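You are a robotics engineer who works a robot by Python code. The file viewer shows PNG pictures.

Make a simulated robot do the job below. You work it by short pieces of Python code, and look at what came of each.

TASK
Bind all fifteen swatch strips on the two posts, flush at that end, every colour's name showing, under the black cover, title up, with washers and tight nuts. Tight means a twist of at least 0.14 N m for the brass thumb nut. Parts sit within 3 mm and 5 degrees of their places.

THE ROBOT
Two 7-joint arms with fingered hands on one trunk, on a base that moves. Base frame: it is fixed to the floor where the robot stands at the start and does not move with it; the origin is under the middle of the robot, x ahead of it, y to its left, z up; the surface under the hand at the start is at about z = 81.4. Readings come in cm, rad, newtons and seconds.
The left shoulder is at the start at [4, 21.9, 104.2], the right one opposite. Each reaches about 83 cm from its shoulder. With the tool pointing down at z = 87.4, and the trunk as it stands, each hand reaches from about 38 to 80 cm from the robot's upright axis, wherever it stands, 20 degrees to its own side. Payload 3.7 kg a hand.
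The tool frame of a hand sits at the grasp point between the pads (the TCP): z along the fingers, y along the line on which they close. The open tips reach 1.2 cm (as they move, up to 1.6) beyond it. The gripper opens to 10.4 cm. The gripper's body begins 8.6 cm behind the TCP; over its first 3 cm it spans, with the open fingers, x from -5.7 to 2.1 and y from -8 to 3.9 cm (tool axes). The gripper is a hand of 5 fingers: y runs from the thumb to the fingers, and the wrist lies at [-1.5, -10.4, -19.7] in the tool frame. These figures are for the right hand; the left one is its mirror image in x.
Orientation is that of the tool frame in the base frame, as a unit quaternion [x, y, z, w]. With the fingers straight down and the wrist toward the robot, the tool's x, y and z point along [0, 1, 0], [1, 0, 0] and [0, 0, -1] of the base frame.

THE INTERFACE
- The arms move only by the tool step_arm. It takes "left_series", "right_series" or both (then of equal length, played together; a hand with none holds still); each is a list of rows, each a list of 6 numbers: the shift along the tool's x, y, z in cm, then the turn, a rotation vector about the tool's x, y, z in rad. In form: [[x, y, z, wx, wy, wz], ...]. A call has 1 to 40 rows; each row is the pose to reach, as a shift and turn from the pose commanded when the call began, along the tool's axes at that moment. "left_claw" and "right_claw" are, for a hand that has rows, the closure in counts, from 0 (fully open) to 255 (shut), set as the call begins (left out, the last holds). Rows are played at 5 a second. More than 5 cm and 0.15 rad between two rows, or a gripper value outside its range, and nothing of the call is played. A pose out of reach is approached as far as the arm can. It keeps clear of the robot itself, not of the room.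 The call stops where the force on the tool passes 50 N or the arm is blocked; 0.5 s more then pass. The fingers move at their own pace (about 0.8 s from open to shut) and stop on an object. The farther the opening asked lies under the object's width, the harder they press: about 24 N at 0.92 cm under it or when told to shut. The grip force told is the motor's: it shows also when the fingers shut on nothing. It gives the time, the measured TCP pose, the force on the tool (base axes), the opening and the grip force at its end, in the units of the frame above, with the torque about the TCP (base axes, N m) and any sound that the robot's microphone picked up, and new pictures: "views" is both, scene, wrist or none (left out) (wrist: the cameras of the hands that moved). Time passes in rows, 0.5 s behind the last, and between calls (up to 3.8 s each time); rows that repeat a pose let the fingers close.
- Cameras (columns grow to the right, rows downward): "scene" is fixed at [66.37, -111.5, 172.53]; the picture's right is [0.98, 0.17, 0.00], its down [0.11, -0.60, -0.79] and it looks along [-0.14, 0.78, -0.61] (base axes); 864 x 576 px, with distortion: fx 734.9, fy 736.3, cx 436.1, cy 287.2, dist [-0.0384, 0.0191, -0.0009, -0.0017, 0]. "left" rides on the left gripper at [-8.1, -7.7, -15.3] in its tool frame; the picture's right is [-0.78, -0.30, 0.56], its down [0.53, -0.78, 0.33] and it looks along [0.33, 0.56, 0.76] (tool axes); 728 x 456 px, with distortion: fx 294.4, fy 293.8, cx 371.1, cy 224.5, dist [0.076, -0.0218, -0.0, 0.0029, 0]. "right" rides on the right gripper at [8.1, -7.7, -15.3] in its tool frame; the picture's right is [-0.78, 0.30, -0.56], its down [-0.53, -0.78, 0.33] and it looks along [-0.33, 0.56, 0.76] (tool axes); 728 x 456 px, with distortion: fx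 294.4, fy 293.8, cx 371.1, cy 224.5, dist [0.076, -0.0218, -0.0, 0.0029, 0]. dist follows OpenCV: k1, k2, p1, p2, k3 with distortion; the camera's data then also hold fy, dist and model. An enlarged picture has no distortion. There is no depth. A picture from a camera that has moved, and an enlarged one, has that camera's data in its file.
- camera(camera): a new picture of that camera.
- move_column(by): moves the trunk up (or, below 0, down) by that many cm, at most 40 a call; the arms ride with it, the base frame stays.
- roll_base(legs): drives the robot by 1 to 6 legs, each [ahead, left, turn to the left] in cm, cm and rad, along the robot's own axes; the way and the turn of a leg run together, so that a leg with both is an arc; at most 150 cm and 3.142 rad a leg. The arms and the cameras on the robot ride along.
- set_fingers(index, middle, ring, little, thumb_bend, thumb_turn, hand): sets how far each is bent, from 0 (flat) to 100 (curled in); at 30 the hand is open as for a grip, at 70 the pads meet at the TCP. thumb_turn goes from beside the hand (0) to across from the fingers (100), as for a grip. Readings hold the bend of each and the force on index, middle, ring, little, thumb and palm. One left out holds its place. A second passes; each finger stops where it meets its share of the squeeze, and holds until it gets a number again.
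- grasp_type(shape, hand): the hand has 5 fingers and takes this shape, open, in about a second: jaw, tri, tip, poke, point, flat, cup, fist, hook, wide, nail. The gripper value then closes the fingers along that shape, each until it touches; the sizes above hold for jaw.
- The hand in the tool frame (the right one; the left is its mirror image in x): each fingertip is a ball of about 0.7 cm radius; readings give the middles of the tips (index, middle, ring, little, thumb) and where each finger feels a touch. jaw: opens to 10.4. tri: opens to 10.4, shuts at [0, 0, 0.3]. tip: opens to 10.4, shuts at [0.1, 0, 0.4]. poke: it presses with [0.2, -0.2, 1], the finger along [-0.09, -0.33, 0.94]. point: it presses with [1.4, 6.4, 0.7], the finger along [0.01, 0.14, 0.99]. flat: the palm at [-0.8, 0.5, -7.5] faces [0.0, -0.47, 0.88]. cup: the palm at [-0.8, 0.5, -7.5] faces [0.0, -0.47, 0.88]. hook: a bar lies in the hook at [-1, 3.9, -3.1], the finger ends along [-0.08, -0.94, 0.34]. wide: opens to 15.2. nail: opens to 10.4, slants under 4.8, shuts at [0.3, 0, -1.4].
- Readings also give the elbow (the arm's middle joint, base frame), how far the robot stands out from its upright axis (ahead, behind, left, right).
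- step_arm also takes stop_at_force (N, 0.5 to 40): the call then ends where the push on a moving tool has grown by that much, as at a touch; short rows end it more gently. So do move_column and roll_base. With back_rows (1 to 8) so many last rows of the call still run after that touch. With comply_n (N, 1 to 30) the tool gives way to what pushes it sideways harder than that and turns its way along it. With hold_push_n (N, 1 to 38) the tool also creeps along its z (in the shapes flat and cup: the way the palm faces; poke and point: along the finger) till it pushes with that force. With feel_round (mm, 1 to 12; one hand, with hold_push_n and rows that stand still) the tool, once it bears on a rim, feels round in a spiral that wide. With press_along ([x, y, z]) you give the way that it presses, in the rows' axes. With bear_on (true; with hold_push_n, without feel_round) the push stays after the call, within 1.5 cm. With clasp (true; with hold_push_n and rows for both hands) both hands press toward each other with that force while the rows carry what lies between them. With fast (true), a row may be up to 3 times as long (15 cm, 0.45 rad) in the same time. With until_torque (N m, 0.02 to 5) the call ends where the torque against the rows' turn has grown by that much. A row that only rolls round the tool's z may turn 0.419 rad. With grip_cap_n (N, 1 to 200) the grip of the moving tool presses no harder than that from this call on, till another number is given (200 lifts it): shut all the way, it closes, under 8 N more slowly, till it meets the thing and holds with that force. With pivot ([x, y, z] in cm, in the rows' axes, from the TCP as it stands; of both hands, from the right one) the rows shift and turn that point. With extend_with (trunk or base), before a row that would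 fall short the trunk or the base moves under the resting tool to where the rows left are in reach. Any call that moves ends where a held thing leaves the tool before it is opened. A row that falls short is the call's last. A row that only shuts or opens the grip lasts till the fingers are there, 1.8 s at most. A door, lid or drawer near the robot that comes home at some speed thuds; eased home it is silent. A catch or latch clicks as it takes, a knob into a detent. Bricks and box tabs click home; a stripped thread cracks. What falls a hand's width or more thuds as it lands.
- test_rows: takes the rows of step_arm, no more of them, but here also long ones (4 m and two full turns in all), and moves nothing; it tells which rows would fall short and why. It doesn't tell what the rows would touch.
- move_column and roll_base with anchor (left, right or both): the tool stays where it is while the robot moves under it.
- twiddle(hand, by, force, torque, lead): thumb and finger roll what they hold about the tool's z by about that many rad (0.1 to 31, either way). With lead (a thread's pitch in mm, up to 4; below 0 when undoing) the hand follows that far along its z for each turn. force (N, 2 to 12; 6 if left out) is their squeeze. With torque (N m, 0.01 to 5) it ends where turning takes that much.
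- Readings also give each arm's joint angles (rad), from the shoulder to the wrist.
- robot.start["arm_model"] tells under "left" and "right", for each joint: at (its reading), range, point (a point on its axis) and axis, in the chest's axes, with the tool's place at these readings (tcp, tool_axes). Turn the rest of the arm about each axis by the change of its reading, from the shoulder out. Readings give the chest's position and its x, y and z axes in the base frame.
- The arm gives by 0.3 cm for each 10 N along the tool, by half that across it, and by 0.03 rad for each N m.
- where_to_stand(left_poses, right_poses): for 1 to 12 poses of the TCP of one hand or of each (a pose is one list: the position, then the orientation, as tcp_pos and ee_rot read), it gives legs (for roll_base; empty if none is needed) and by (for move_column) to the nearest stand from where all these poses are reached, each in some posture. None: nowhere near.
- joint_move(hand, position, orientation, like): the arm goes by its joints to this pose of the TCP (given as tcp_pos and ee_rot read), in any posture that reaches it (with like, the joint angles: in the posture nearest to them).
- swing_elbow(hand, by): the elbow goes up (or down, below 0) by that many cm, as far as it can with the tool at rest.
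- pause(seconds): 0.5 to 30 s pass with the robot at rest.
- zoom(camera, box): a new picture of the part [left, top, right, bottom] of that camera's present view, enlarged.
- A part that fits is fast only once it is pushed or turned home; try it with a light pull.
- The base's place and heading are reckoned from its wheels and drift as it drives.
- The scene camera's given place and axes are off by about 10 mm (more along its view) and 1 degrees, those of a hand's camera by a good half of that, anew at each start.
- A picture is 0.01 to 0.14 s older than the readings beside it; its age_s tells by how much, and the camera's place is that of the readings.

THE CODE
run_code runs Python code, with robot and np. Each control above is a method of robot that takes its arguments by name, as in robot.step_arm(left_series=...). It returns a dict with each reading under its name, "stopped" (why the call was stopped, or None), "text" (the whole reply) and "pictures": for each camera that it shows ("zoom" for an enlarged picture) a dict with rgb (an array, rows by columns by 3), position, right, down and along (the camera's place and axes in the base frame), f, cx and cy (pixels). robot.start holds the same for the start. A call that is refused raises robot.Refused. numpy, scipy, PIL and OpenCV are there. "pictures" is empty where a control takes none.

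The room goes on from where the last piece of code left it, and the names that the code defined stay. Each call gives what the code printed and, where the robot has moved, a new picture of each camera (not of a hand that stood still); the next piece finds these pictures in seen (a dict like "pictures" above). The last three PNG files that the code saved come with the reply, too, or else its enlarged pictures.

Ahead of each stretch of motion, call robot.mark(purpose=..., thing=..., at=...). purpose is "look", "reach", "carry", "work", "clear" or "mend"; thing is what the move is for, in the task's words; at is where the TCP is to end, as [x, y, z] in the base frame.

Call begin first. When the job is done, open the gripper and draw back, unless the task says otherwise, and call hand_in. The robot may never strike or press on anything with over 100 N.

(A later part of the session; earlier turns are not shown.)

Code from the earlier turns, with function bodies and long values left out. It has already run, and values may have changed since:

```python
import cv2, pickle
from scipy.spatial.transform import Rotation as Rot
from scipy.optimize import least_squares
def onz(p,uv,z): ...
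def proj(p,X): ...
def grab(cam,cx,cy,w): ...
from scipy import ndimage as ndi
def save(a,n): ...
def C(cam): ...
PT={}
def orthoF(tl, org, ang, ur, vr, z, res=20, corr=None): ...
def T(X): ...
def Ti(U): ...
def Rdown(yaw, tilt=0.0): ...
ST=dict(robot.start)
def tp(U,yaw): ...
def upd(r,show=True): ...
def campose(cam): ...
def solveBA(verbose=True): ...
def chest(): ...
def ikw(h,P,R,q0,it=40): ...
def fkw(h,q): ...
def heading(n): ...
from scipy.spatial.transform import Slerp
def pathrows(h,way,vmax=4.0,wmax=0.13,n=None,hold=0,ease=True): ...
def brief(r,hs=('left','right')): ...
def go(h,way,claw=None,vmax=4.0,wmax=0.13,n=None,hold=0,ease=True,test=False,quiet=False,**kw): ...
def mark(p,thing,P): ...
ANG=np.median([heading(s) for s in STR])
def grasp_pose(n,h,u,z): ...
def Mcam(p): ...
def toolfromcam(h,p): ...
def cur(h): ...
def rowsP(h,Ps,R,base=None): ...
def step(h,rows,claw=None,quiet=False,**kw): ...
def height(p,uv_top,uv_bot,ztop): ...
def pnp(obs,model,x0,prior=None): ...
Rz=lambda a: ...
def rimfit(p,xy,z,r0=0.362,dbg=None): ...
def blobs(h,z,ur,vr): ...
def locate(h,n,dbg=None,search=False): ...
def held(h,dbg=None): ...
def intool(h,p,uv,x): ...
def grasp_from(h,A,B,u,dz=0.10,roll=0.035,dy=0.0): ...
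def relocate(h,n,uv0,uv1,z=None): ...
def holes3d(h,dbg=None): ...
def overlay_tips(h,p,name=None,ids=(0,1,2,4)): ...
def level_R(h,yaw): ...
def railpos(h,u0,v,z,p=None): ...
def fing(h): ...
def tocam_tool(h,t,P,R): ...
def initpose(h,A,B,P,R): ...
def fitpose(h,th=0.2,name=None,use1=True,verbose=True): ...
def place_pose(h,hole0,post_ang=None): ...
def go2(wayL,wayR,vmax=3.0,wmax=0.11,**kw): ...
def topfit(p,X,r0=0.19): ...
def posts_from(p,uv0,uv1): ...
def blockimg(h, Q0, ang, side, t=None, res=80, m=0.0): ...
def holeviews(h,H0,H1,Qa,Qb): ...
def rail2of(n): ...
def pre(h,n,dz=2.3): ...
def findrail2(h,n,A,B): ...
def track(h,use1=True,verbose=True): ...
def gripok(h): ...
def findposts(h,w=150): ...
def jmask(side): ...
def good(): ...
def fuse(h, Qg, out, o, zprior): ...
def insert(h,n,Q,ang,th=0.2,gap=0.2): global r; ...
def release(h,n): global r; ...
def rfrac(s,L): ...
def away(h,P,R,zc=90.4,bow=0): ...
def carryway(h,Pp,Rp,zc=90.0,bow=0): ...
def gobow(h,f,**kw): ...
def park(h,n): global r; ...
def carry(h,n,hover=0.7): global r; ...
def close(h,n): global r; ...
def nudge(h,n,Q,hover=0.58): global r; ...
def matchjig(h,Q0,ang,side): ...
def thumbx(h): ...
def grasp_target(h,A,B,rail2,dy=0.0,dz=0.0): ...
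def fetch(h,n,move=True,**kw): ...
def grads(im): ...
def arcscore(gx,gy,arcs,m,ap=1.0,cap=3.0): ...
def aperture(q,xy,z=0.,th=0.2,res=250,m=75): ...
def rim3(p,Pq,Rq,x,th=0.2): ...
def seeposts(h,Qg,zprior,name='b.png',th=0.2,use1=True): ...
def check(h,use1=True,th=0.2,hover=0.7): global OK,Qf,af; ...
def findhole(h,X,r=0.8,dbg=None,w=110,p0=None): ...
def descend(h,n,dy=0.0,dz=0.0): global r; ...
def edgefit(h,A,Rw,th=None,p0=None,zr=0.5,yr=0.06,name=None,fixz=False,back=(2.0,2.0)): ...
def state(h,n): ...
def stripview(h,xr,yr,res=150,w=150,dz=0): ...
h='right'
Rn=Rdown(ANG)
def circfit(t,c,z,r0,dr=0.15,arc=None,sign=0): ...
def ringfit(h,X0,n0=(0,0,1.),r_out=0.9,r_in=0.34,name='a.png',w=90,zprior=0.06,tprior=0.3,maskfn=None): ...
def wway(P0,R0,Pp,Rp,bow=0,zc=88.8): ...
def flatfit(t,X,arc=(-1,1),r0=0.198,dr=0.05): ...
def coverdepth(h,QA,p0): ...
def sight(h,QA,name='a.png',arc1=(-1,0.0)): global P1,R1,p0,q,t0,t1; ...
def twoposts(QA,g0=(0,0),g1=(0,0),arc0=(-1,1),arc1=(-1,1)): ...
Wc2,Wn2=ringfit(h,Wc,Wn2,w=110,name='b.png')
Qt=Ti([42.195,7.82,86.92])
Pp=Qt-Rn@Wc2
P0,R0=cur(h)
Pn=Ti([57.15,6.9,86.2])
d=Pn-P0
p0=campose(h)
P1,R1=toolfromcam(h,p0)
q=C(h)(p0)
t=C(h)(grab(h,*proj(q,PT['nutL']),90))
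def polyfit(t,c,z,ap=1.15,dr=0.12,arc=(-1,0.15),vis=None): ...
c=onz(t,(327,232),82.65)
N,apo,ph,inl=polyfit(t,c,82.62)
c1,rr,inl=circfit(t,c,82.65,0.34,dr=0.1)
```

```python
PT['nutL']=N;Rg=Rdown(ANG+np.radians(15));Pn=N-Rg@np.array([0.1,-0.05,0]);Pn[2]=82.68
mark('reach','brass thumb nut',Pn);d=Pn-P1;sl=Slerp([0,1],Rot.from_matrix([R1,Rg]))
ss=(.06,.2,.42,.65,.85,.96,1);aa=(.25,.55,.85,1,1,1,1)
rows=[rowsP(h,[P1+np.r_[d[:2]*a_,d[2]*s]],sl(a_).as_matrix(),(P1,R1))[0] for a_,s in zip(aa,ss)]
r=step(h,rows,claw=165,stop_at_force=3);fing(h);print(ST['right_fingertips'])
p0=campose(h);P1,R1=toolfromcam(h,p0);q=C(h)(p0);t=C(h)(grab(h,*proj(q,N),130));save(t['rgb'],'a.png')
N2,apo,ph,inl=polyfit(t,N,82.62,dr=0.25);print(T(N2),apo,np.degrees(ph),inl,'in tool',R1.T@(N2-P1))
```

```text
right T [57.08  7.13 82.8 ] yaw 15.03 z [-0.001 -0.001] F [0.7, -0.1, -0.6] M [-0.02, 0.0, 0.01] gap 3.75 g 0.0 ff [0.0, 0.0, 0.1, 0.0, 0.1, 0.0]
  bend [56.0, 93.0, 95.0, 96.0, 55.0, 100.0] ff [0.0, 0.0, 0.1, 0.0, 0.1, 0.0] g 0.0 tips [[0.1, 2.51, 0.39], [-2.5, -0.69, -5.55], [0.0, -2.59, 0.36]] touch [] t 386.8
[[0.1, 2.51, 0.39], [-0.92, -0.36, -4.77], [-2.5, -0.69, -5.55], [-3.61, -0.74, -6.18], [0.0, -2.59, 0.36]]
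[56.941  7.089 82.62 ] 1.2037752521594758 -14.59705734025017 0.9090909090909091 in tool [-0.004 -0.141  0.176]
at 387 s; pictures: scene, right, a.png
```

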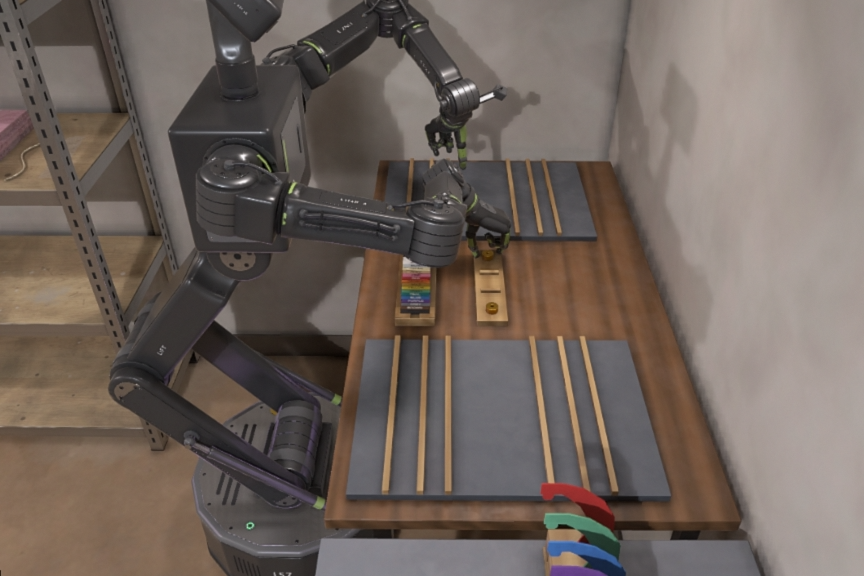

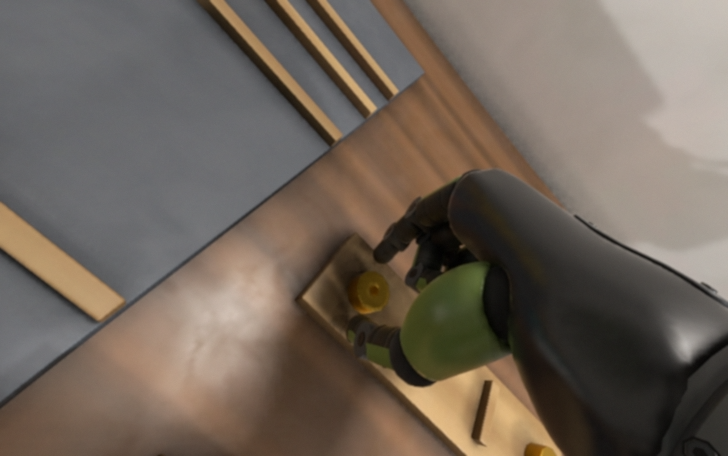

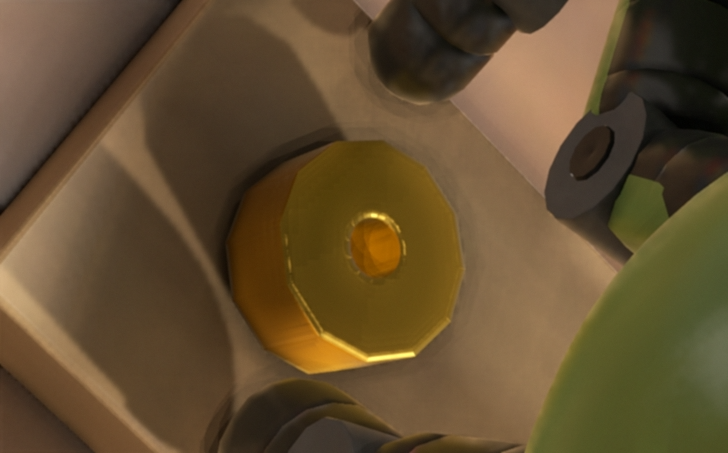

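```python
r=step(h,[[-0.02,-0.1,0.13,0,0,0]]*2,claw=255,grip_cap_n=8,stop_at_force=4);fing(h);print(r['stopped'])
def nutfit(h,X0,name='a.png',w=110,level=False,zprior=0.08):
    """held nut: top centre, axis and phase in the tool frame, from its edges"""
    p0=campose(h);P1,R1=toolfromcam(h,p0);qq=tocam_tool(h,C(h)(p0),P1,R1);X0=np.array(X0,float)
    t=tocam_tool(h,C(h)(grab(h,*proj(qq,X0+[0,0,0.4]),w)),P1,R1);img=cv2.GaussianBlur(t['rgb'].astype(np.float32),(0,0),1.2);o=t['position']
    gx=cv2.Sobel(img,cv2.CV_32F,1,0,ksize=3)/8;gy=cv2.Sobel(img,cv2.CV_32F,0,1,ksize=3)/8
    tips=np.array(ST[h+'_fingertips'])[[0,4]]
    def vis(X):
        ok=np.ones(len(X),bool);d=X-o;L=np.linalg.norm(d,axis=1);d=d/L[:,None]
        for c,rad in ((tips[0],0.72),(tips[1],0.85),(tips[1]+[0,-0.6,-0.6],0.9),(tips[1]+[0,-1.2,-1.2],1.0)):
            s=d@(c-o);ok&=~((np.linalg.norm(o+d*s[:,None]-c,axis=1)<rad)&(s<L+0.6))
        return ok
    def model(x):
        Rm=Rot.from_rotvec([x[3],x[4],0]).as_matrix();c=X0+x[:3];P=[];Tn=[]
        for k in range(12):
            a=x[5]+k*np.pi/6;nn=np.array([np.cos(a),np.sin(a),0]);tg=np.array([-nn[1],nn[0],0]);face=(o-X0)[:2]@nn[:2]/np.linalg.norm((o-X0)[:2])
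            kk=FACE[k] if FACE is not None else face
            for s in (-.22,-.11,0,.11,.22):
                P.append(nn*(APO-0.02*(kk>0.15))+tg*s+[0,0,0.02]);Tn.append(tg)
                if kk>0.15: P.append(nn*APO+tg*s+[0,0,1.18]);Tn.append(tg)
        for a in np.arange(18)*np.pi/9: P.append([0.335*np.cos(a),0.335*np.sin(a),0.01]);Tn.append([-np.sin(a),np.cos(a),0])
        return c+np.array(P)@Rm.T,np.array(Tn)@Rm.T
    best=None
    for ph in (0,np.pi/18,-np.pi/18):
        x=np.r_[np.zeros(5),ph];FACE=None
        FACE=[(o-X0)[:2]@np.array([np.cos(ph+k*np.pi/6),np.sin(ph+k*np.pi/6)])/np.linalg.norm((o-X0)[:2]) for k in range(12)]
        for dd in (16,10,6,4):
            P,Tn=model(x);ok=vis(P);uv=proj(t,P);tn=proj(t,P+0.05*Tn)-uv;tn/=np.linalg.norm(tn,axis=1)[:,None];nn=np.stack([-tn[:,1],tn[:,0]],1)
            ds=np.arange(-dd,dd+.1,0.5);S=(uv[:,None]+nn[:,None]*ds[None,:,None]).astype(np.float32)
            g=np.linalg.norm(cv2.remap(gx,S[...,0],S[...,1],cv2.INTER_LINEAR)*nn[:,0,None,None]+cv2.remap(gy,S[...,0],S[...,1],cv2.INTER_LINEAR)*nn[:,1,None,None],axis=2)
            m=uv+nn*ds[g.argmax(1)][:,None];wt=np.minimum(1,g.max(1)/3)*ok
            rs=lambda x:((proj(t,model(x)[0])-m)*nn).sum(1)
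            s=least_squares(lambda x:np.r_[rs(x)*wt/1.5,x[2]/zprior*2,x[3:5]/(0.002 if level else 0.1)],x,loss='cauchy');x=s.x
        if best is None or s.cost<best[0]: best=(s.cost,x,np.mean(np.abs(rs(x)[ok])<2.5),model(x)[0][ok])
    _,x,inl,P=best;im=t['rgb'].copy()
    for u in proj(t,P): cv2.circle(im,(int(round(u[0])),int(round(u[1]))),1,(255,0,255),-1)
    save(im,name);n_=Rot.from_rotvec([x[3],x[4],0]).apply([0,0,1]);print('nut top',(X0+x[:3]).round(3),'axis',n_.round(3),'phase %.1f inl %.2f'%(np.degrees(x[5]),inl))
    return X0+x[:3],n_
APO=1.197
Nc,Nn=nutfit(h,[0.05,-0.05,-0.03],level=True,zprior=0.2)
```

```text
right T [56.96  7.14 82.76] yaw 15.03 z [-0.002 -0.   ] F [0.0, 0.9, 0.5] M [0.0, 0.01, -0.01] gap 2.71 g 0.1 ff [0.1, 0.0, 0.1, 0.0, 0.1, 0.0]
  bend [60.0, 93.0, 95.0, 96.0, 61.0, 100.0] ff [0.1, 0.0, 0.1, 0.0, 0.1, 0.0] g 0.1 tips [[0.07, 1.98, 0.45], [-2.5, -0.69, -5.55], [0.02, -1.92, 0.28]] touch [] t 387.7
None
nut top [-0.01   0.084 -0.028] axis [-0.   -0.03  1.  ] phase 0.6 inl 0.90
at 388 s; pictures: scene, right, a.png
```

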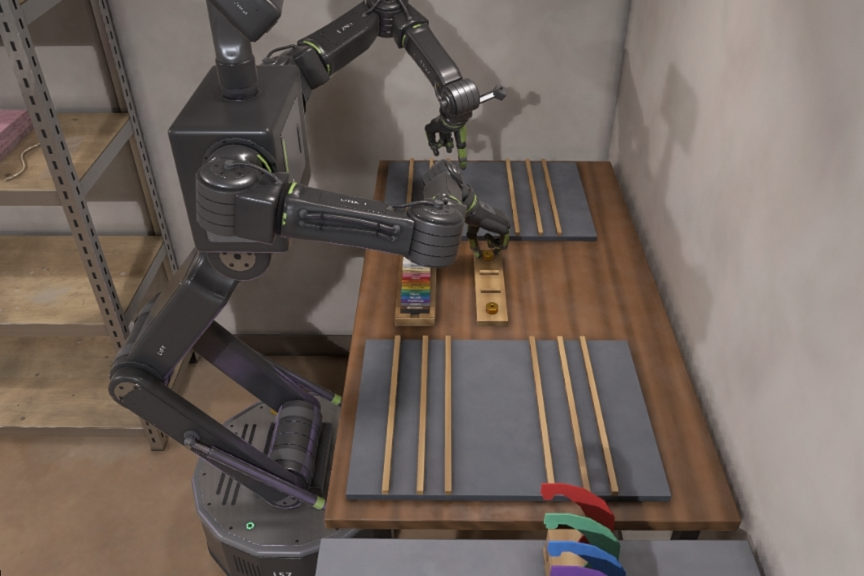

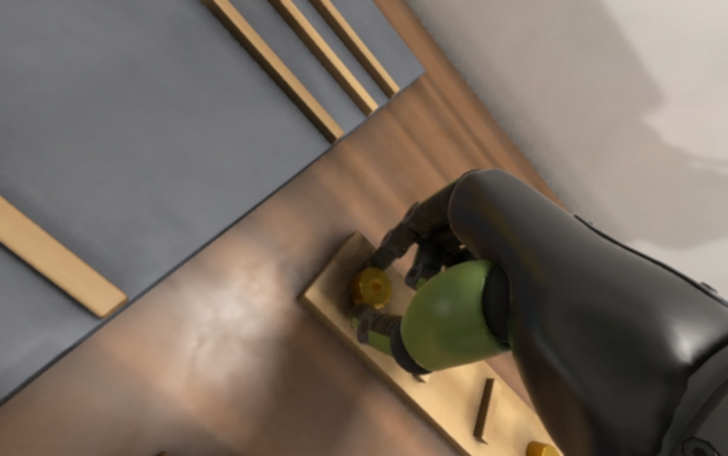

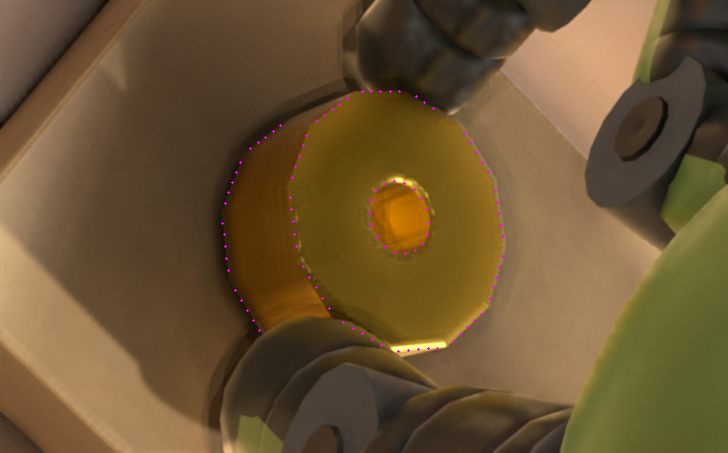

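```python
r=step(h,[[0]*6],claw=255);fing(h);print(r['stopped'])
Nc,Nn=nutfit(h,Nc,zprior=0.2)
```

```text
right T [56.99  7.13 82.74] yaw 15.02 z [-0.002 -0.001] F [-0.2, -0.8, -0.8] M [-0.03, 0.0, 0.0] gap 2.35 g 8.0 ff [5.9, 0.1, 0.1, 0.0, 5.9, 0.0]
  bend [62.0, 95.0, 97.0, 98.0, 62.0, 100.0] ff [5.9, 0.1, 0.1, 0.0, 5.9, 0.0] g 8.0 tips [[0.05, 1.85, 0.3], [-2.44, -0.69, -5.8], [-0.02, -1.59, 0.19]] touch [[0.03, 1.3, 0.3], [0.06, -1.05, 0.22]] t 388.5
None
nut top [-0.006  0.1   -0.073] axis [-0.001 -0.012  1.   ] phase 3.3 inl 0.93
at 389 s; pictures: scene, a.png
```

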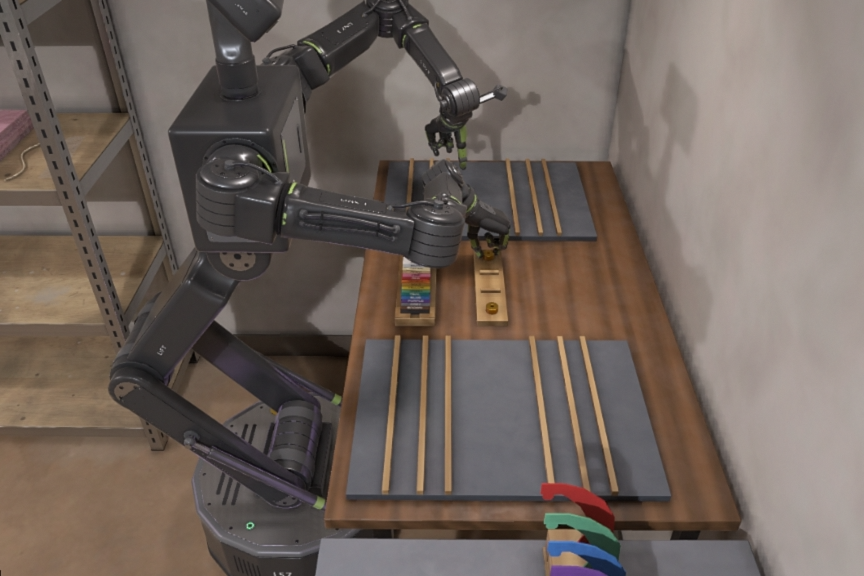

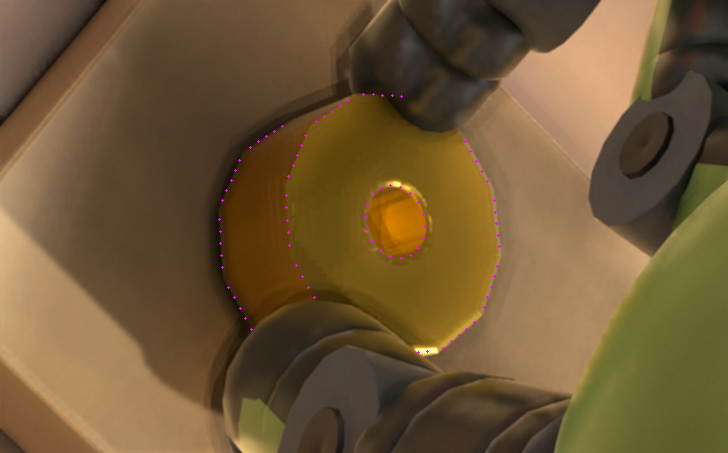

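```python
p0=campose(h);P1,R1=toolfromcam(h,p0)
t=tocam_tool(h,C(h)(grab(h,380,290,170)),P1,R1);im=t['rgb'].copy()
for k,(dx,dy,hz,yw) in enumerate([(0.9,0.4,1.5,0),(1.0,1.0,1.0,0),(0.9,0.4,1.2,-15),(1.2,0.4,0.8,-15)]):
    for x in (0,-4.797):
        a_=np.radians(yw);u=proj(t,Nc+[x*np.cos(a_)+dx,dy+x*np.sin(a_),1.2+hz]);cv2.circle(im,(int(u[0]),int(u[1])),12,[(255,0,255),(0,255,255),(255,0,0),(0,0,255)][k],1)
save(im,'a.png');print(ST['right_joints'] if 'right_joints' in ST else [k for k in ST if 'joint' in k])
```

```text
['left_joint angles', 'right_joint angles', "right joints allow a turn about the tool's z of", "left joints allow a turn about the tool's z of"]
at 389 s; pictures: a.png
```

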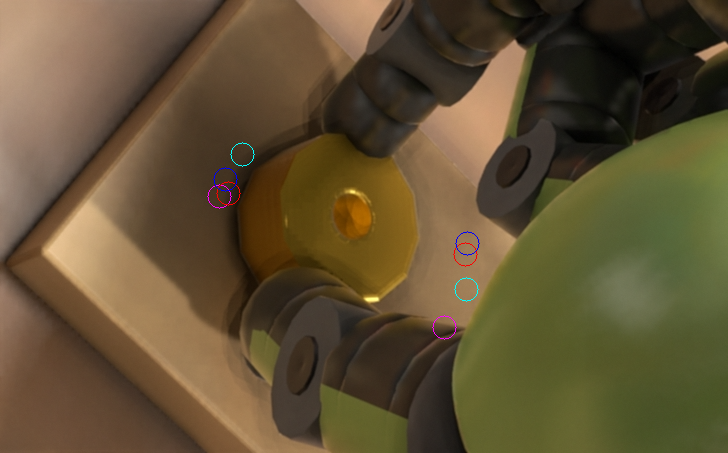

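```python
Q0=Ti([42.2,7.72,86.93]);P0,R0=cur(h);Pp=Q0-Rn@(Nc+[1.1,1.1,1.2+1.1]);mark('carry','brass thumb nut',Pp)
def nway(P0,R0,Pp,Rp,zc=89.8):
    sl=Slerp([0,1],Rot.from_matrix([R0,Rp]));w=[(P0+[0,0,1.2],R0)]
    for s,z in ((0.1,P0[2]+(zc-P0[2])*0.55),(0.35,zc-0.4),(0.7,zc+0.1)):
        X=P0+(Pp-P0)*s;X[2]=z;w.append((X,sl(s).as_matrix()))
    return w+[(Pp,Rp)]
r=go(h,nway(P0,R0,Pp,Rn),vmax=2.8,test=True);fing(h)
Nc2,Nn2=nutfit(h,Nc,name='b.png');sight(h,Q0)
print(T(P1+R1@Nc2),ST['right_joint angles'],ST["right joints allow a turn about the tool's z of"])
```

```text
right T [41.    6.6  88.94] yaw -0.17 z [0.004 0.002] F [0.0, 0.2, 0.1] M [-0.02, 0.01, 0.01] gap 2.12 g 7.9 ff [6.0, 0.0, 0.1, 0.1, 6.1, 0.1]
  bend [61.0, 100.0, 100.0, 100.0, 62.0, 100.0] ff [6.0, 0.0, 0.1, 0.1, 6.1, 0.1] g 7.9 tips [[-0.03, 1.78, 0.38], [-2.48, -0.46, -6.49], [-0.02, -1.59, 0.19]] touch [[-0.06, 1.29, 0.38], [0.1, -1.06, 0.3]] t 390.7
nut top [ 0.012  0.091 -0.064] axis [ 0.008 -0.042  0.999] phase 4.1 inl 0.80
[41.093  6.61  89.003] [1.438, -0.099, -1.719, 2.073, -2.302, 1.883, -1.028] [2.094, -1.571]
at 391 s; pictures: scene, right, b.png, a.png
```

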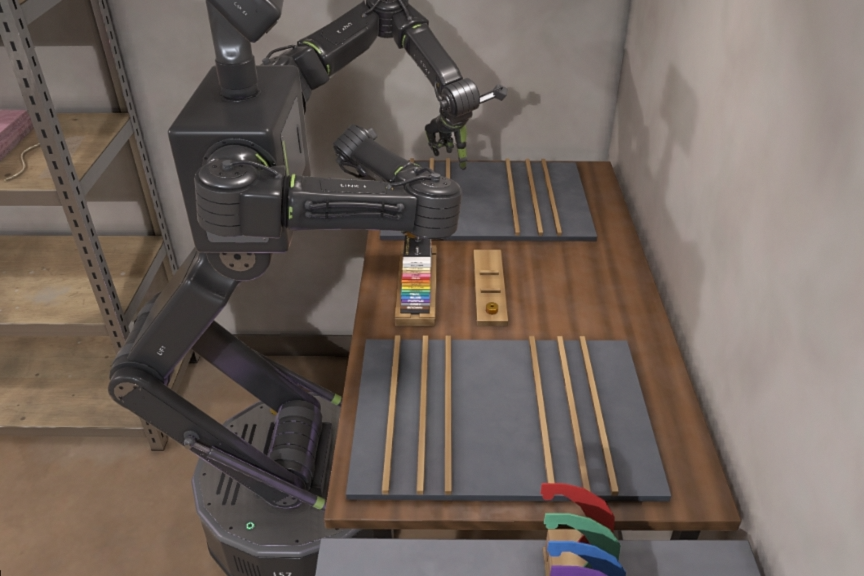

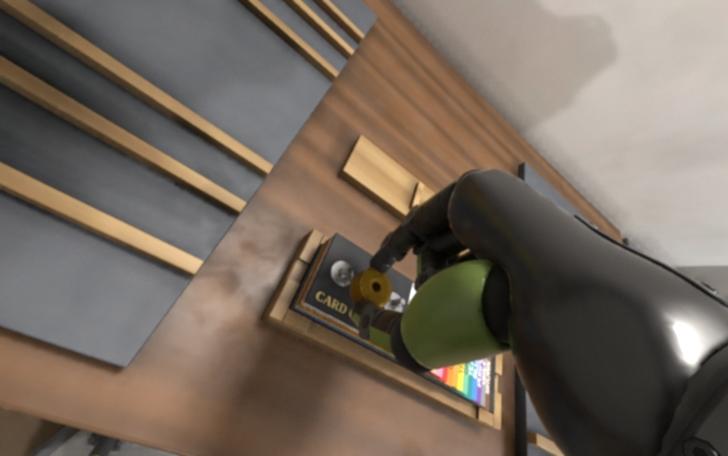

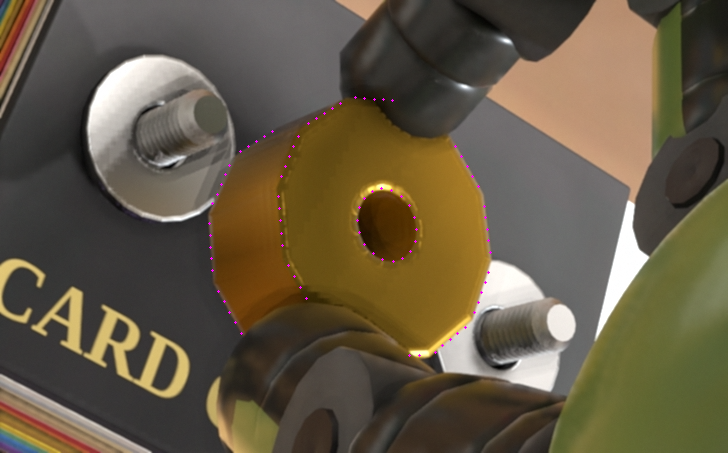

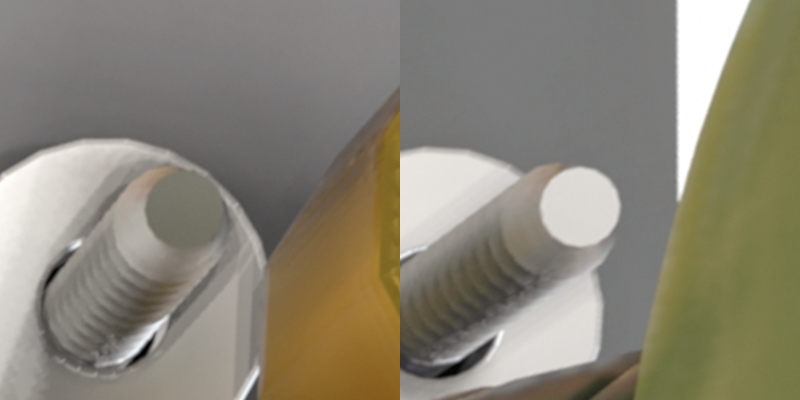

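```python
QA,QB=twoposts(Q0,(-0.04,0.075),(-0.035,0.1))
def washerfit(t,Q,arc=(-1,1),dz=1.17,dr=0.15):
    return circfit(t,Q-[0,0,dz],Q[2]-dz,0.893,dr=dr,arc=arc)
tw=C(h)(grab(h,*proj(q,QA-[0,0,1.2]),90));W0,rw0,inl=washerfit(tw,QA,arc=(0.0,1));print('washer',T(W0-QA),rw0,inl)
W0b,rw0b,inl=washerfit(tw,QA);print('washer',T(W0b-QA),rw0b,inl)
Nb=(Nc+Nc2)/2+1.2*np.array([0.004,-0.02,1]);print(Nb)
Pp=QA+[0,0,0.3]-Rn@Nb;mark('carry','brass thumb nut',QA-Rn@Nb);d=Pp-P1;zrel=QA[2]-P1[2]-d[2]
r=step(h,rowsP(h,[P1+np.r_[d[:2]*a_,d[2]*s] for a_,s in ((.3,.1),(.7,.4),(.95,.8),(1,1))],Rn,(P1,R1)),stop_at_force=2)
Nc3,Nn3=nutfit(h,Nc2,name='b.png');sight(h,QA)
print(T(P1+R1@Nb),'post z by relative move',P1[2]+zrel)
tw=C(h)(grab(h,*proj(q,QA-[0,0,1.2]),90));save(orthoF([tw],W0,ANG,(-1.5,1.5),(-1.5,1.5),W0[2],160),'c.png')
```

```text
flats 0.209 0.7916666666666666 0.198 1.0 k 1.0075 [42.216  7.73  86.802] [42.218  2.933 86.802] 0.0003
washer [ 0.055 -0.056 -1.17 ] 0.895813204395514 1.0
washer [ 0.057 -0.055 -1.17 ] 0.8965126114600446 0.9555555555555556
[0.008 0.071 1.132]
right T [42.15  7.78 88.25] yaw -0.01 z [-0.007 -0.004] F [-1.4, -0.2, -0.6] M [0.02, 0.02, -0.03] gap 2.12 g 8.2 ff [6.1, 0.0, 0.0, 0.0, 6.1, 0.0]
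nut top [ 0.015  0.094 -0.066] axis [ 0.001 -0.044  0.999] phase 3.1 inl 0.80
[42.213  7.783 87.113] post z by relative move 86.81355174681812
at 392 s; pictures: scene, right, b.png, a.png, c.png
```

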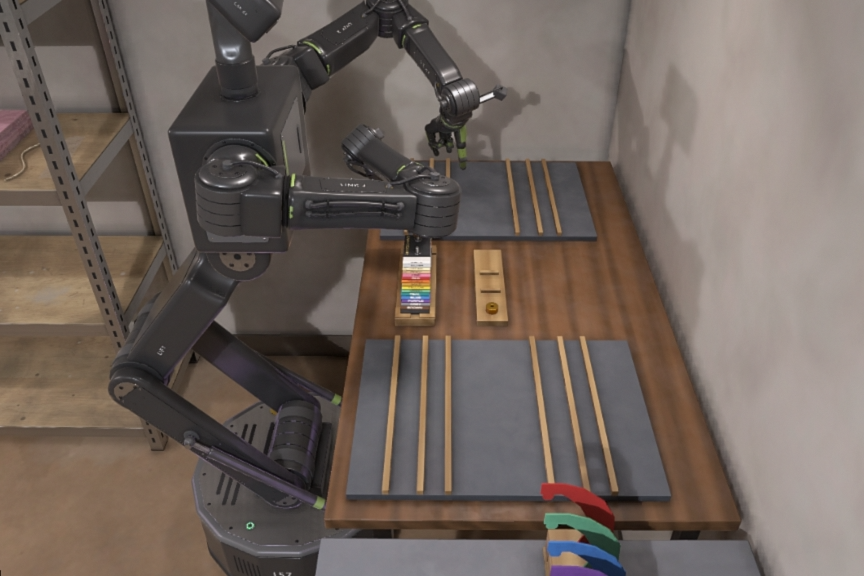

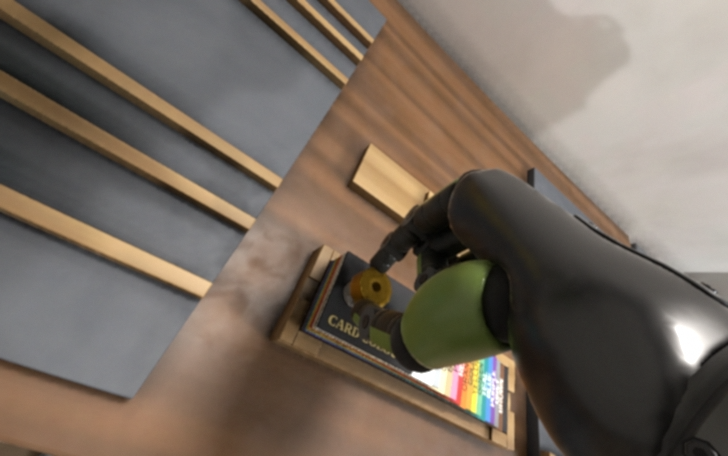

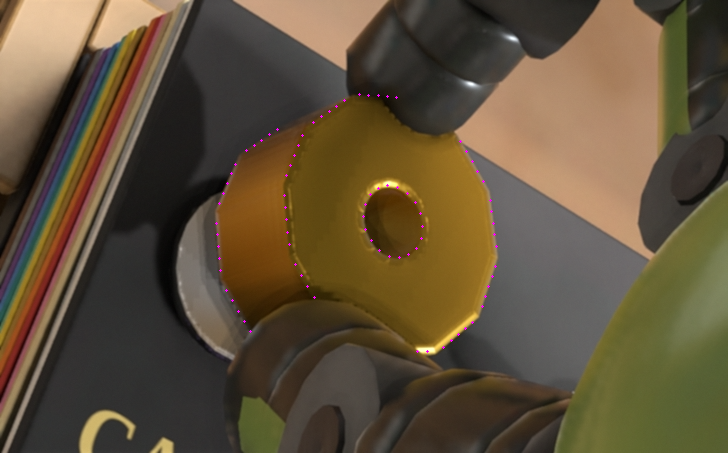

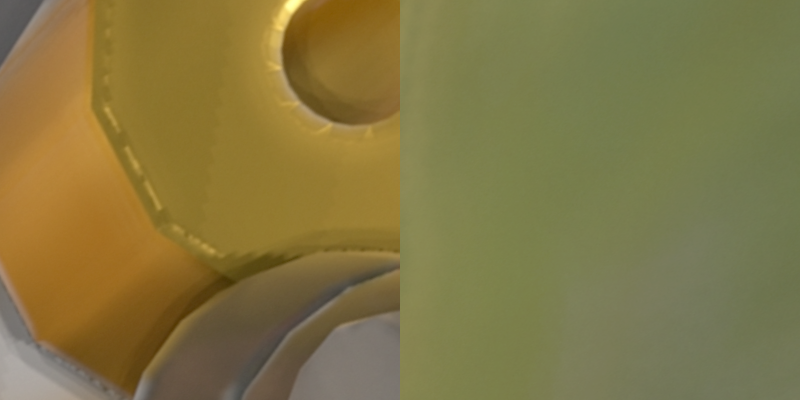

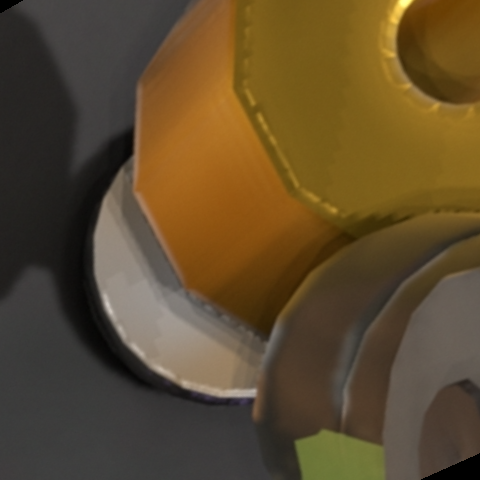

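```python
def rimfix(t,c,r0,arc,dr=0.1):
    img=cv2.GaussianBlur(t['rgb'].astype(np.float32),(0,0),1.0);xy=np.array(c[:2],float);z=c[2]
    an=np.radians(np.arange(arc[0],arc[1],2.))+ANG;D=np.stack([np.cos(an),np.sin(an)],1)
    for d in (dr,dr*.6,dr*.4):
        rs=np.arange(r0-d,r0+d,0.004);uv=proj(t,np.concatenate([xy+D[:,None,:]*rs[None,:,None],np.full((len(D),len(rs),1),z)],-1)).astype(np.float32)
        g=np.linalg.norm(ndi.gaussian_filter1d(cv2.remap(img,uv[...,0],uv[...,1],cv2.INTER_LINEAR),2,axis=1,order=1),axis=2);pts=xy+D*rs[g.argmax(1),None]
        s=least_squares(lambda x:(np.linalg.norm(pts-x,axis=1)-r0)/0.01,xy,loss='cauchy');xy=s.x
    return np.r_[xy,z],np.mean(np.abs(np.linalg.norm(pts-xy,axis=1)-r0)<0.02)
W1,inl=rimfix(tw,W0+[0,0,0.01],0.896,(65,180));print(T(W1-W0),inl)
Qn=QA+(W1-W0);Nb=Nc3+1.2*np.array([0.003,-0.025,1]);print('nut bottom - post',T(P1+R1@Nb-Qn),R1.T@(Qn-P1),Nb)
```

```text
[-0.09   0.023  0.01 ] 1.0
nut bottom - post [0.08  0.041 0.298] [-0.022 -0.013  1.433] [0.018 0.064 1.134]
at 392 s; pictures: none, as the robot has not moved
```

```python
Pp=Qn-Rn@Nb;mark('carry','brass thumb nut',Pp-[0,0,0.2])
r=step(h,rowsP(h,[Pp+[0,0,z] for z in (0.24,0.15,0.06,-0.02,-0.1,-0.18,-0.26,-0.34,-0.42)],Rn,(P1,R1)),stop_at_force=2.5);fing(h)
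Nc4,Nn4=nutfit(h,Nc3,name='a.png')
p0=campose(h);P1,R1=toolfromcam(h,p0);print('bottom rel post',T(P1+R1@(Nc4+1.2*Nn4)-Qn))
```

```text
STOPPED: stopped in row 5 (right hand): the force on the tool changed by as much as was asked; the commanded pose now lies on the row's line, as far along as the tool got
right T [42.19  7.66 88.39] yaw -0.13 z [0.001 0.008] F [-0.4, -0.5, 4.0] M [-0.02, 0.01, 0.0] gap 1.56 g 8.1 ff [3.7, 0.1, 0.1, 0.0, 7.7, 0.1]
["stopped in row 5 (right hand): the force on the tool changed by as much as was asked; the commanded pose now lies on the row's line, as far along as the tool got"]
  bend [67.0, 100.0, 100.0, 100.0, 65.0, 100.0] ff [3.7, 0.1, 0.1, 0.0, 7.7, 0.1] g 8.1 tips [[0.06, 1.18, 0.29], [-2.51, -0.49, -6.59], [-0.04, -0.94, 0.07]] touch [[-0.21, 1.23, 1.0], [-0.45, -1.06, 0.88]] t 393.5
nut top [ 0.077  0.047 -0.328] axis [ 0.104 -0.118  0.988] phase 1.5 inl 0.61
bottom rel post [-0.024  0.121  0.719]
at 393 s; pictures: scene, right, a.png
```

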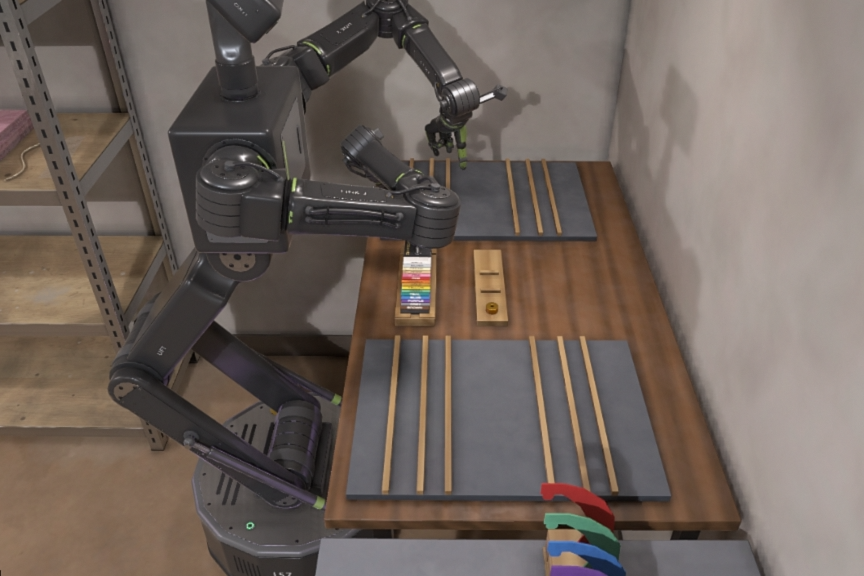

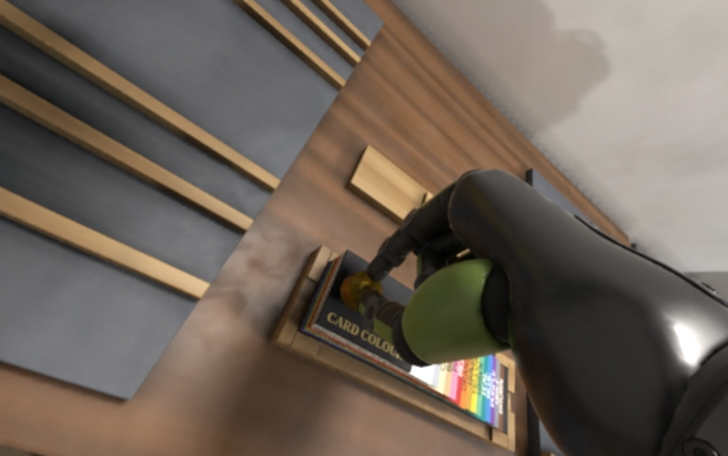

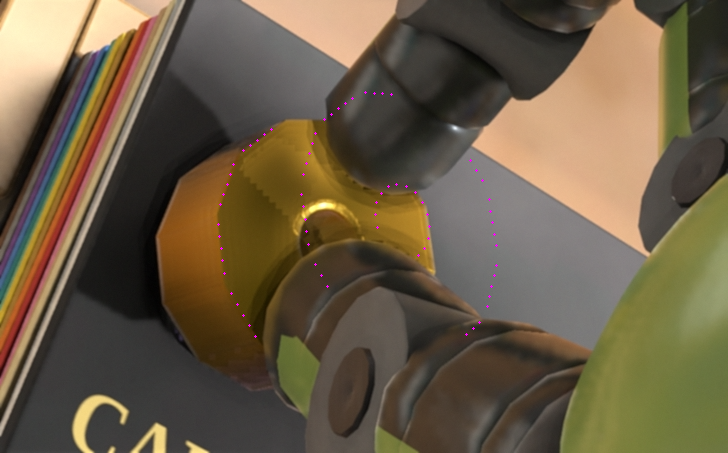

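```python
print(r['text'][-900:])
Nc4,Nn4=nutfit(h,[0.0,0.0,1.0],name='a.png',zprior=0.3)
print('bottom rel post',T(P1+R1@(Nc4+1.2*Nn4)-Qn))
z=robot.zoom(camera='scene',box=[380,225,470,285]);save(z['pictures']['zoom']['rgb'],'c.png')
```

```text
ght_shape: tip
right_bend: [67.0, 100.0, 100.0, 100.0, 65.0, 100.0]
right_finger forces: [3.7, 0.1, 0.1, 0.0, 7.7, 0.1]
right_fingertips: [[0.06, 1.18, 0.29], [-0.8, -0.21, -5.87], [-2.51, -0.49, -6.59], [-3.72, -0.5, -7.14], [-0.04, -0.94, 0.07]]
right_touch: [[-0.21, 1.23, 1.0], -, -, -, [-0.45, -1.06, 0.88]]
right_joint angles: [1.381, -0.101, -1.689, 2.012, -2.361, 1.883, -1.107]
right_elbow: [47.88, -12.51, 108.94]
right joints allow a turn about the tool's z of: [1.745, -1.571]
trunk travel left (down, up): [-38.8, 8.4]
robot x, y, heading: [10.83, -1.65, 0.153]
stands out: [45.9, 35.2, 53.2, 27.6]
chest position: [10.99, -1.35, 114.89]
chest axes: [[0.988, 0.1546, -0.0017], [-0.1546, 0.988, -0.0017], [0.0014, 0.002, 1.0]]
stopped in row 5 (right hand): the force on the tool changed by as much as was asked; the commanded pose now lies on the row's line, as far along as the tool got
nut top [ 0.213 -0.072  0.654] axis [-0.011 -0.003  1.   ] phase 0.6 inl 0.92
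bottom rel post [-0.002  0.126 -0.278]
at 393 s; pictures: a.png, c.png
```

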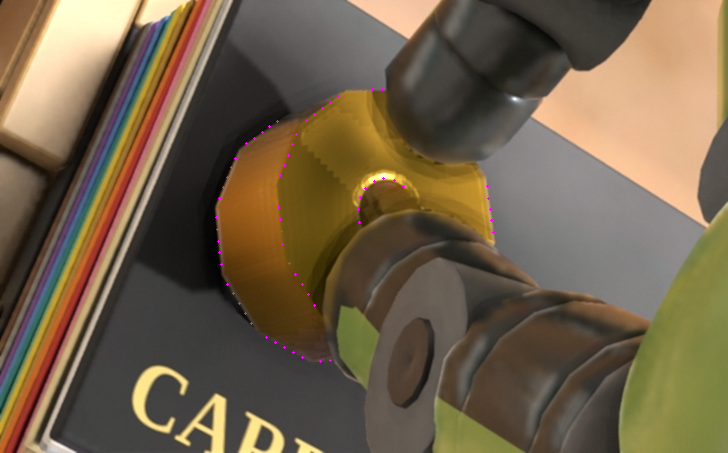

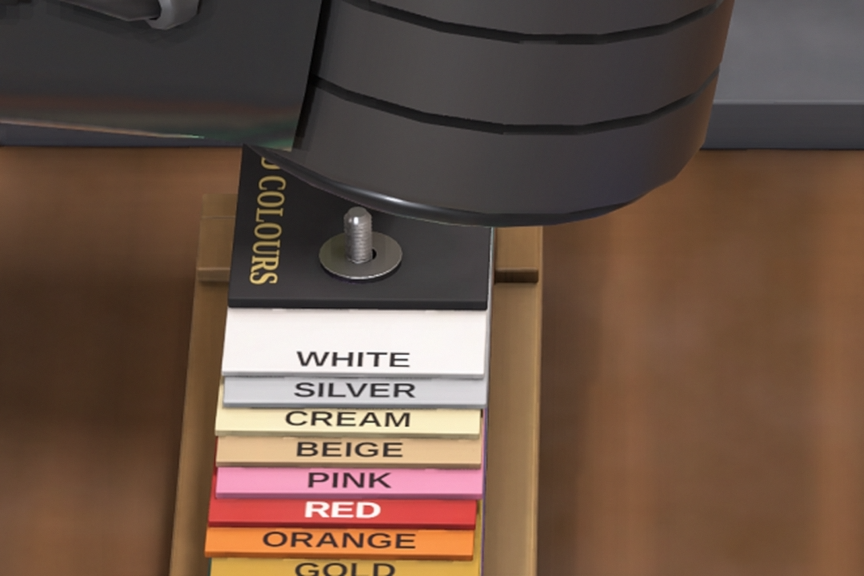

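```python
mark('reach','brass thumb nut',P1-[0,0,1.0])
r=step(h,[[0,0,0,0,0,0]],claw=172,grip_cap_n=30);fing(h)
Nc4,Nn4=nutfit(h,[0.15,0.0,0.8],name='a.png',zprior=0.3)
p0=campose(h);P1,R1=toolfromcam(h,p0);print('bottom rel post',T(P1+R1@(Nc4+1.2*Nn4)-Qn),T(P1))
```

```text
right T [42.18  7.66 88.39] yaw -0.1 z [-0.     0.008] F [0.2, 0.2, 0.4] M [0.02, 0.0, -0.02] gap 3.37 g 0.0 ff [0.0, 0.1, 0.0, 0.0, 0.0, 0.1]
  bend [57.0, 93.0, 95.0, 96.0, 57.0, 100.0] ff [0.0, 0.1, 0.0, 0.0, 0.0, 0.1] g 0.0 tips [[-0.01, 2.39, 0.37], [-2.51, -0.8, -5.62], [-0.05, -2.45, 0.22]] touch [] t 394.9
nut top [ 0.222 -0.034  0.666] axis [-0.013 -0.004  1.   ] phase 1.0 inl 0.82
bottom rel post [ 0.016  0.128 -0.289] [42.178  7.66  88.388]
at 395 s; pictures: scene, right, a.png
```

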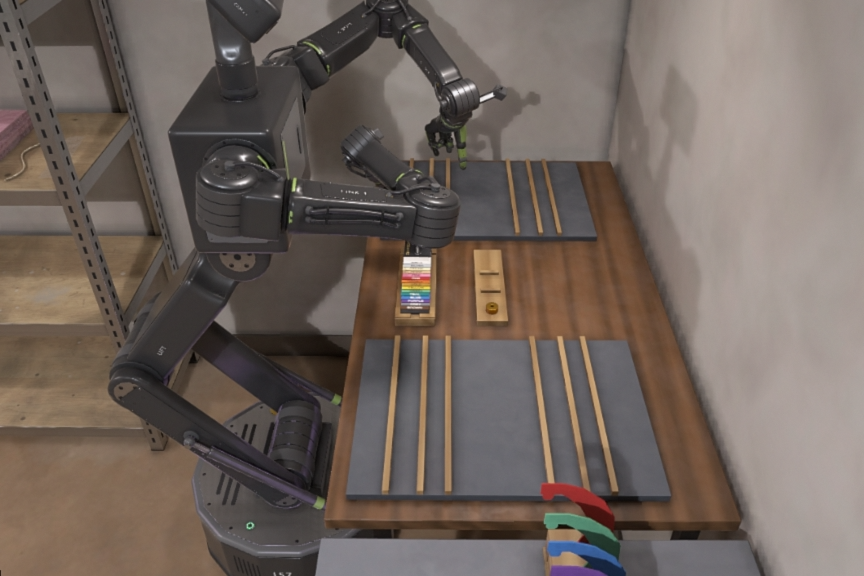

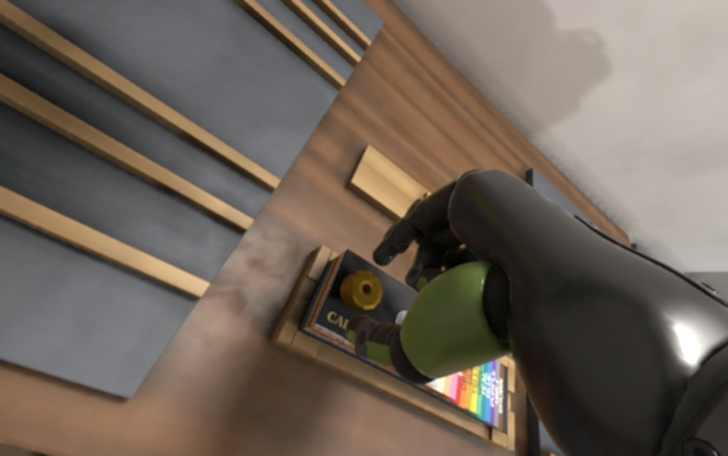

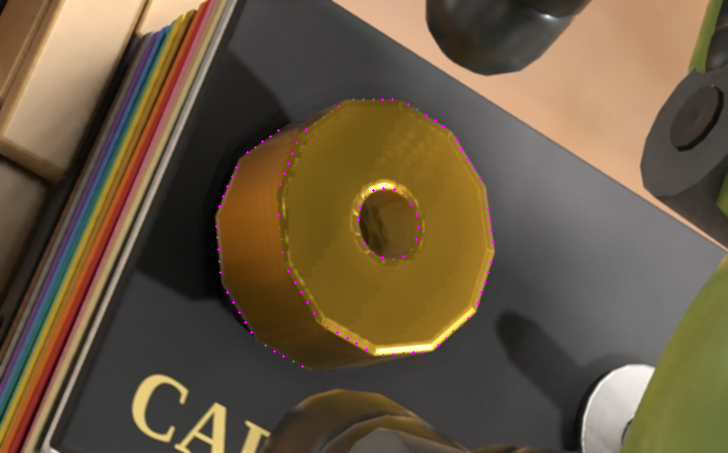

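```python
r=step(h,[[0.12,-0.06,0.35,0,0,0],[0.19,-0.09,0.7,0,0,0],[0.19,-0.09,0.8,0,0,0]],stop_at_force=3)
assert not r['stopped']
Na,_=nutfit(h,[0.03,0.06,-0.13],name='b.png',zprior=0.3);Pa,Ra=cur(h)
mark('work','brass thumb nut',Pa-[0,0,0.8])
r=upd(robot.twiddle(hand=h,by=6.28,lead=1.0,torque=0.1));print(r['text'][-700:]);fing(h)
Nb_,_=nutfit(h,Na,name='a.png',zprior=0.3);Pb,Rb=cur(h);print(T(Pa),T(Pb),T(Pa+Ra@Na),T(Pb+Rb@Nb_))
```

```text
right T [42.03  7.92 87.56] yaw 0.0 z [0.002 0.007] F [0.0, -0.5, -0.2] M [0.03, -0.01, 0.0] gap 3.43 g 0.1 ff [0.0, 0.0, 0.0, 0.0, 0.0, 0.0]
nut top [ 0.008  0.113 -0.329] axis [-0.011 -0.006  1.   ] phase 1.0 inl 0.84
: [0.0, 0.0, 0.02]
right_finger_gap: 2.45
right_grasp_force: 0.0
right_shape: tip
right_bend: [60.0, 96.0, 97.0, 98.0, 66.0, 100.0]
right_finger forces: [0.0, 0.0, 0.0, 0.0, 0.1, 0.0]
right_fingertips: [[0.93, 2.08, 0.41], [-0.89, -0.4, -5.08], [-2.52, -0.7, -5.8], [-3.5, -0.79, -6.37], [-0.93, -1.75, 0.3]]
right_joint angles: [1.367, -0.108, -1.716, 2.0, -2.379, 1.868, -1.096]
right_elbow: [47.5, -12.69, 108.74]
trunk travel left (down, up): [-38.8, 8.4]
robot x, y, heading: [10.83, -1.65, 0.153]
stands out: [45.9, 35.2, 53.2, 27.6]
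chest position: [11.0, -1.33, 114.88]
chest axes: [[0.988, 0.1546, -0.0018], [-0.1546, 0.988, -0.0019], [0.0015, 0.0022, 1.0]]
fingers rolled: 6.336
strokes: 10
  bend [60.0, 96.0, 97.0, 98.0, 66.0, 100.0] ff [0.0, 0.0, 0.0, 0.0, 0.1, 0.0] g 0.0 tips [[0.93, 2.08, 0.41], [-2.52, -0.7, -5.8], [-0.93, -1.75, 0.3]] touch [] t 418.7
nut top [-0.002  0.118 -0.221] axis [-0.012  0.     1.   ] phase 0.4 inl 0.87
[42.029  7.921 87.564] [42.104  7.925 87.334] [42.141  7.927 87.893] [42.222  7.921 87.555]
at 419 s; pictures: scene, right, b.png, a.png
```

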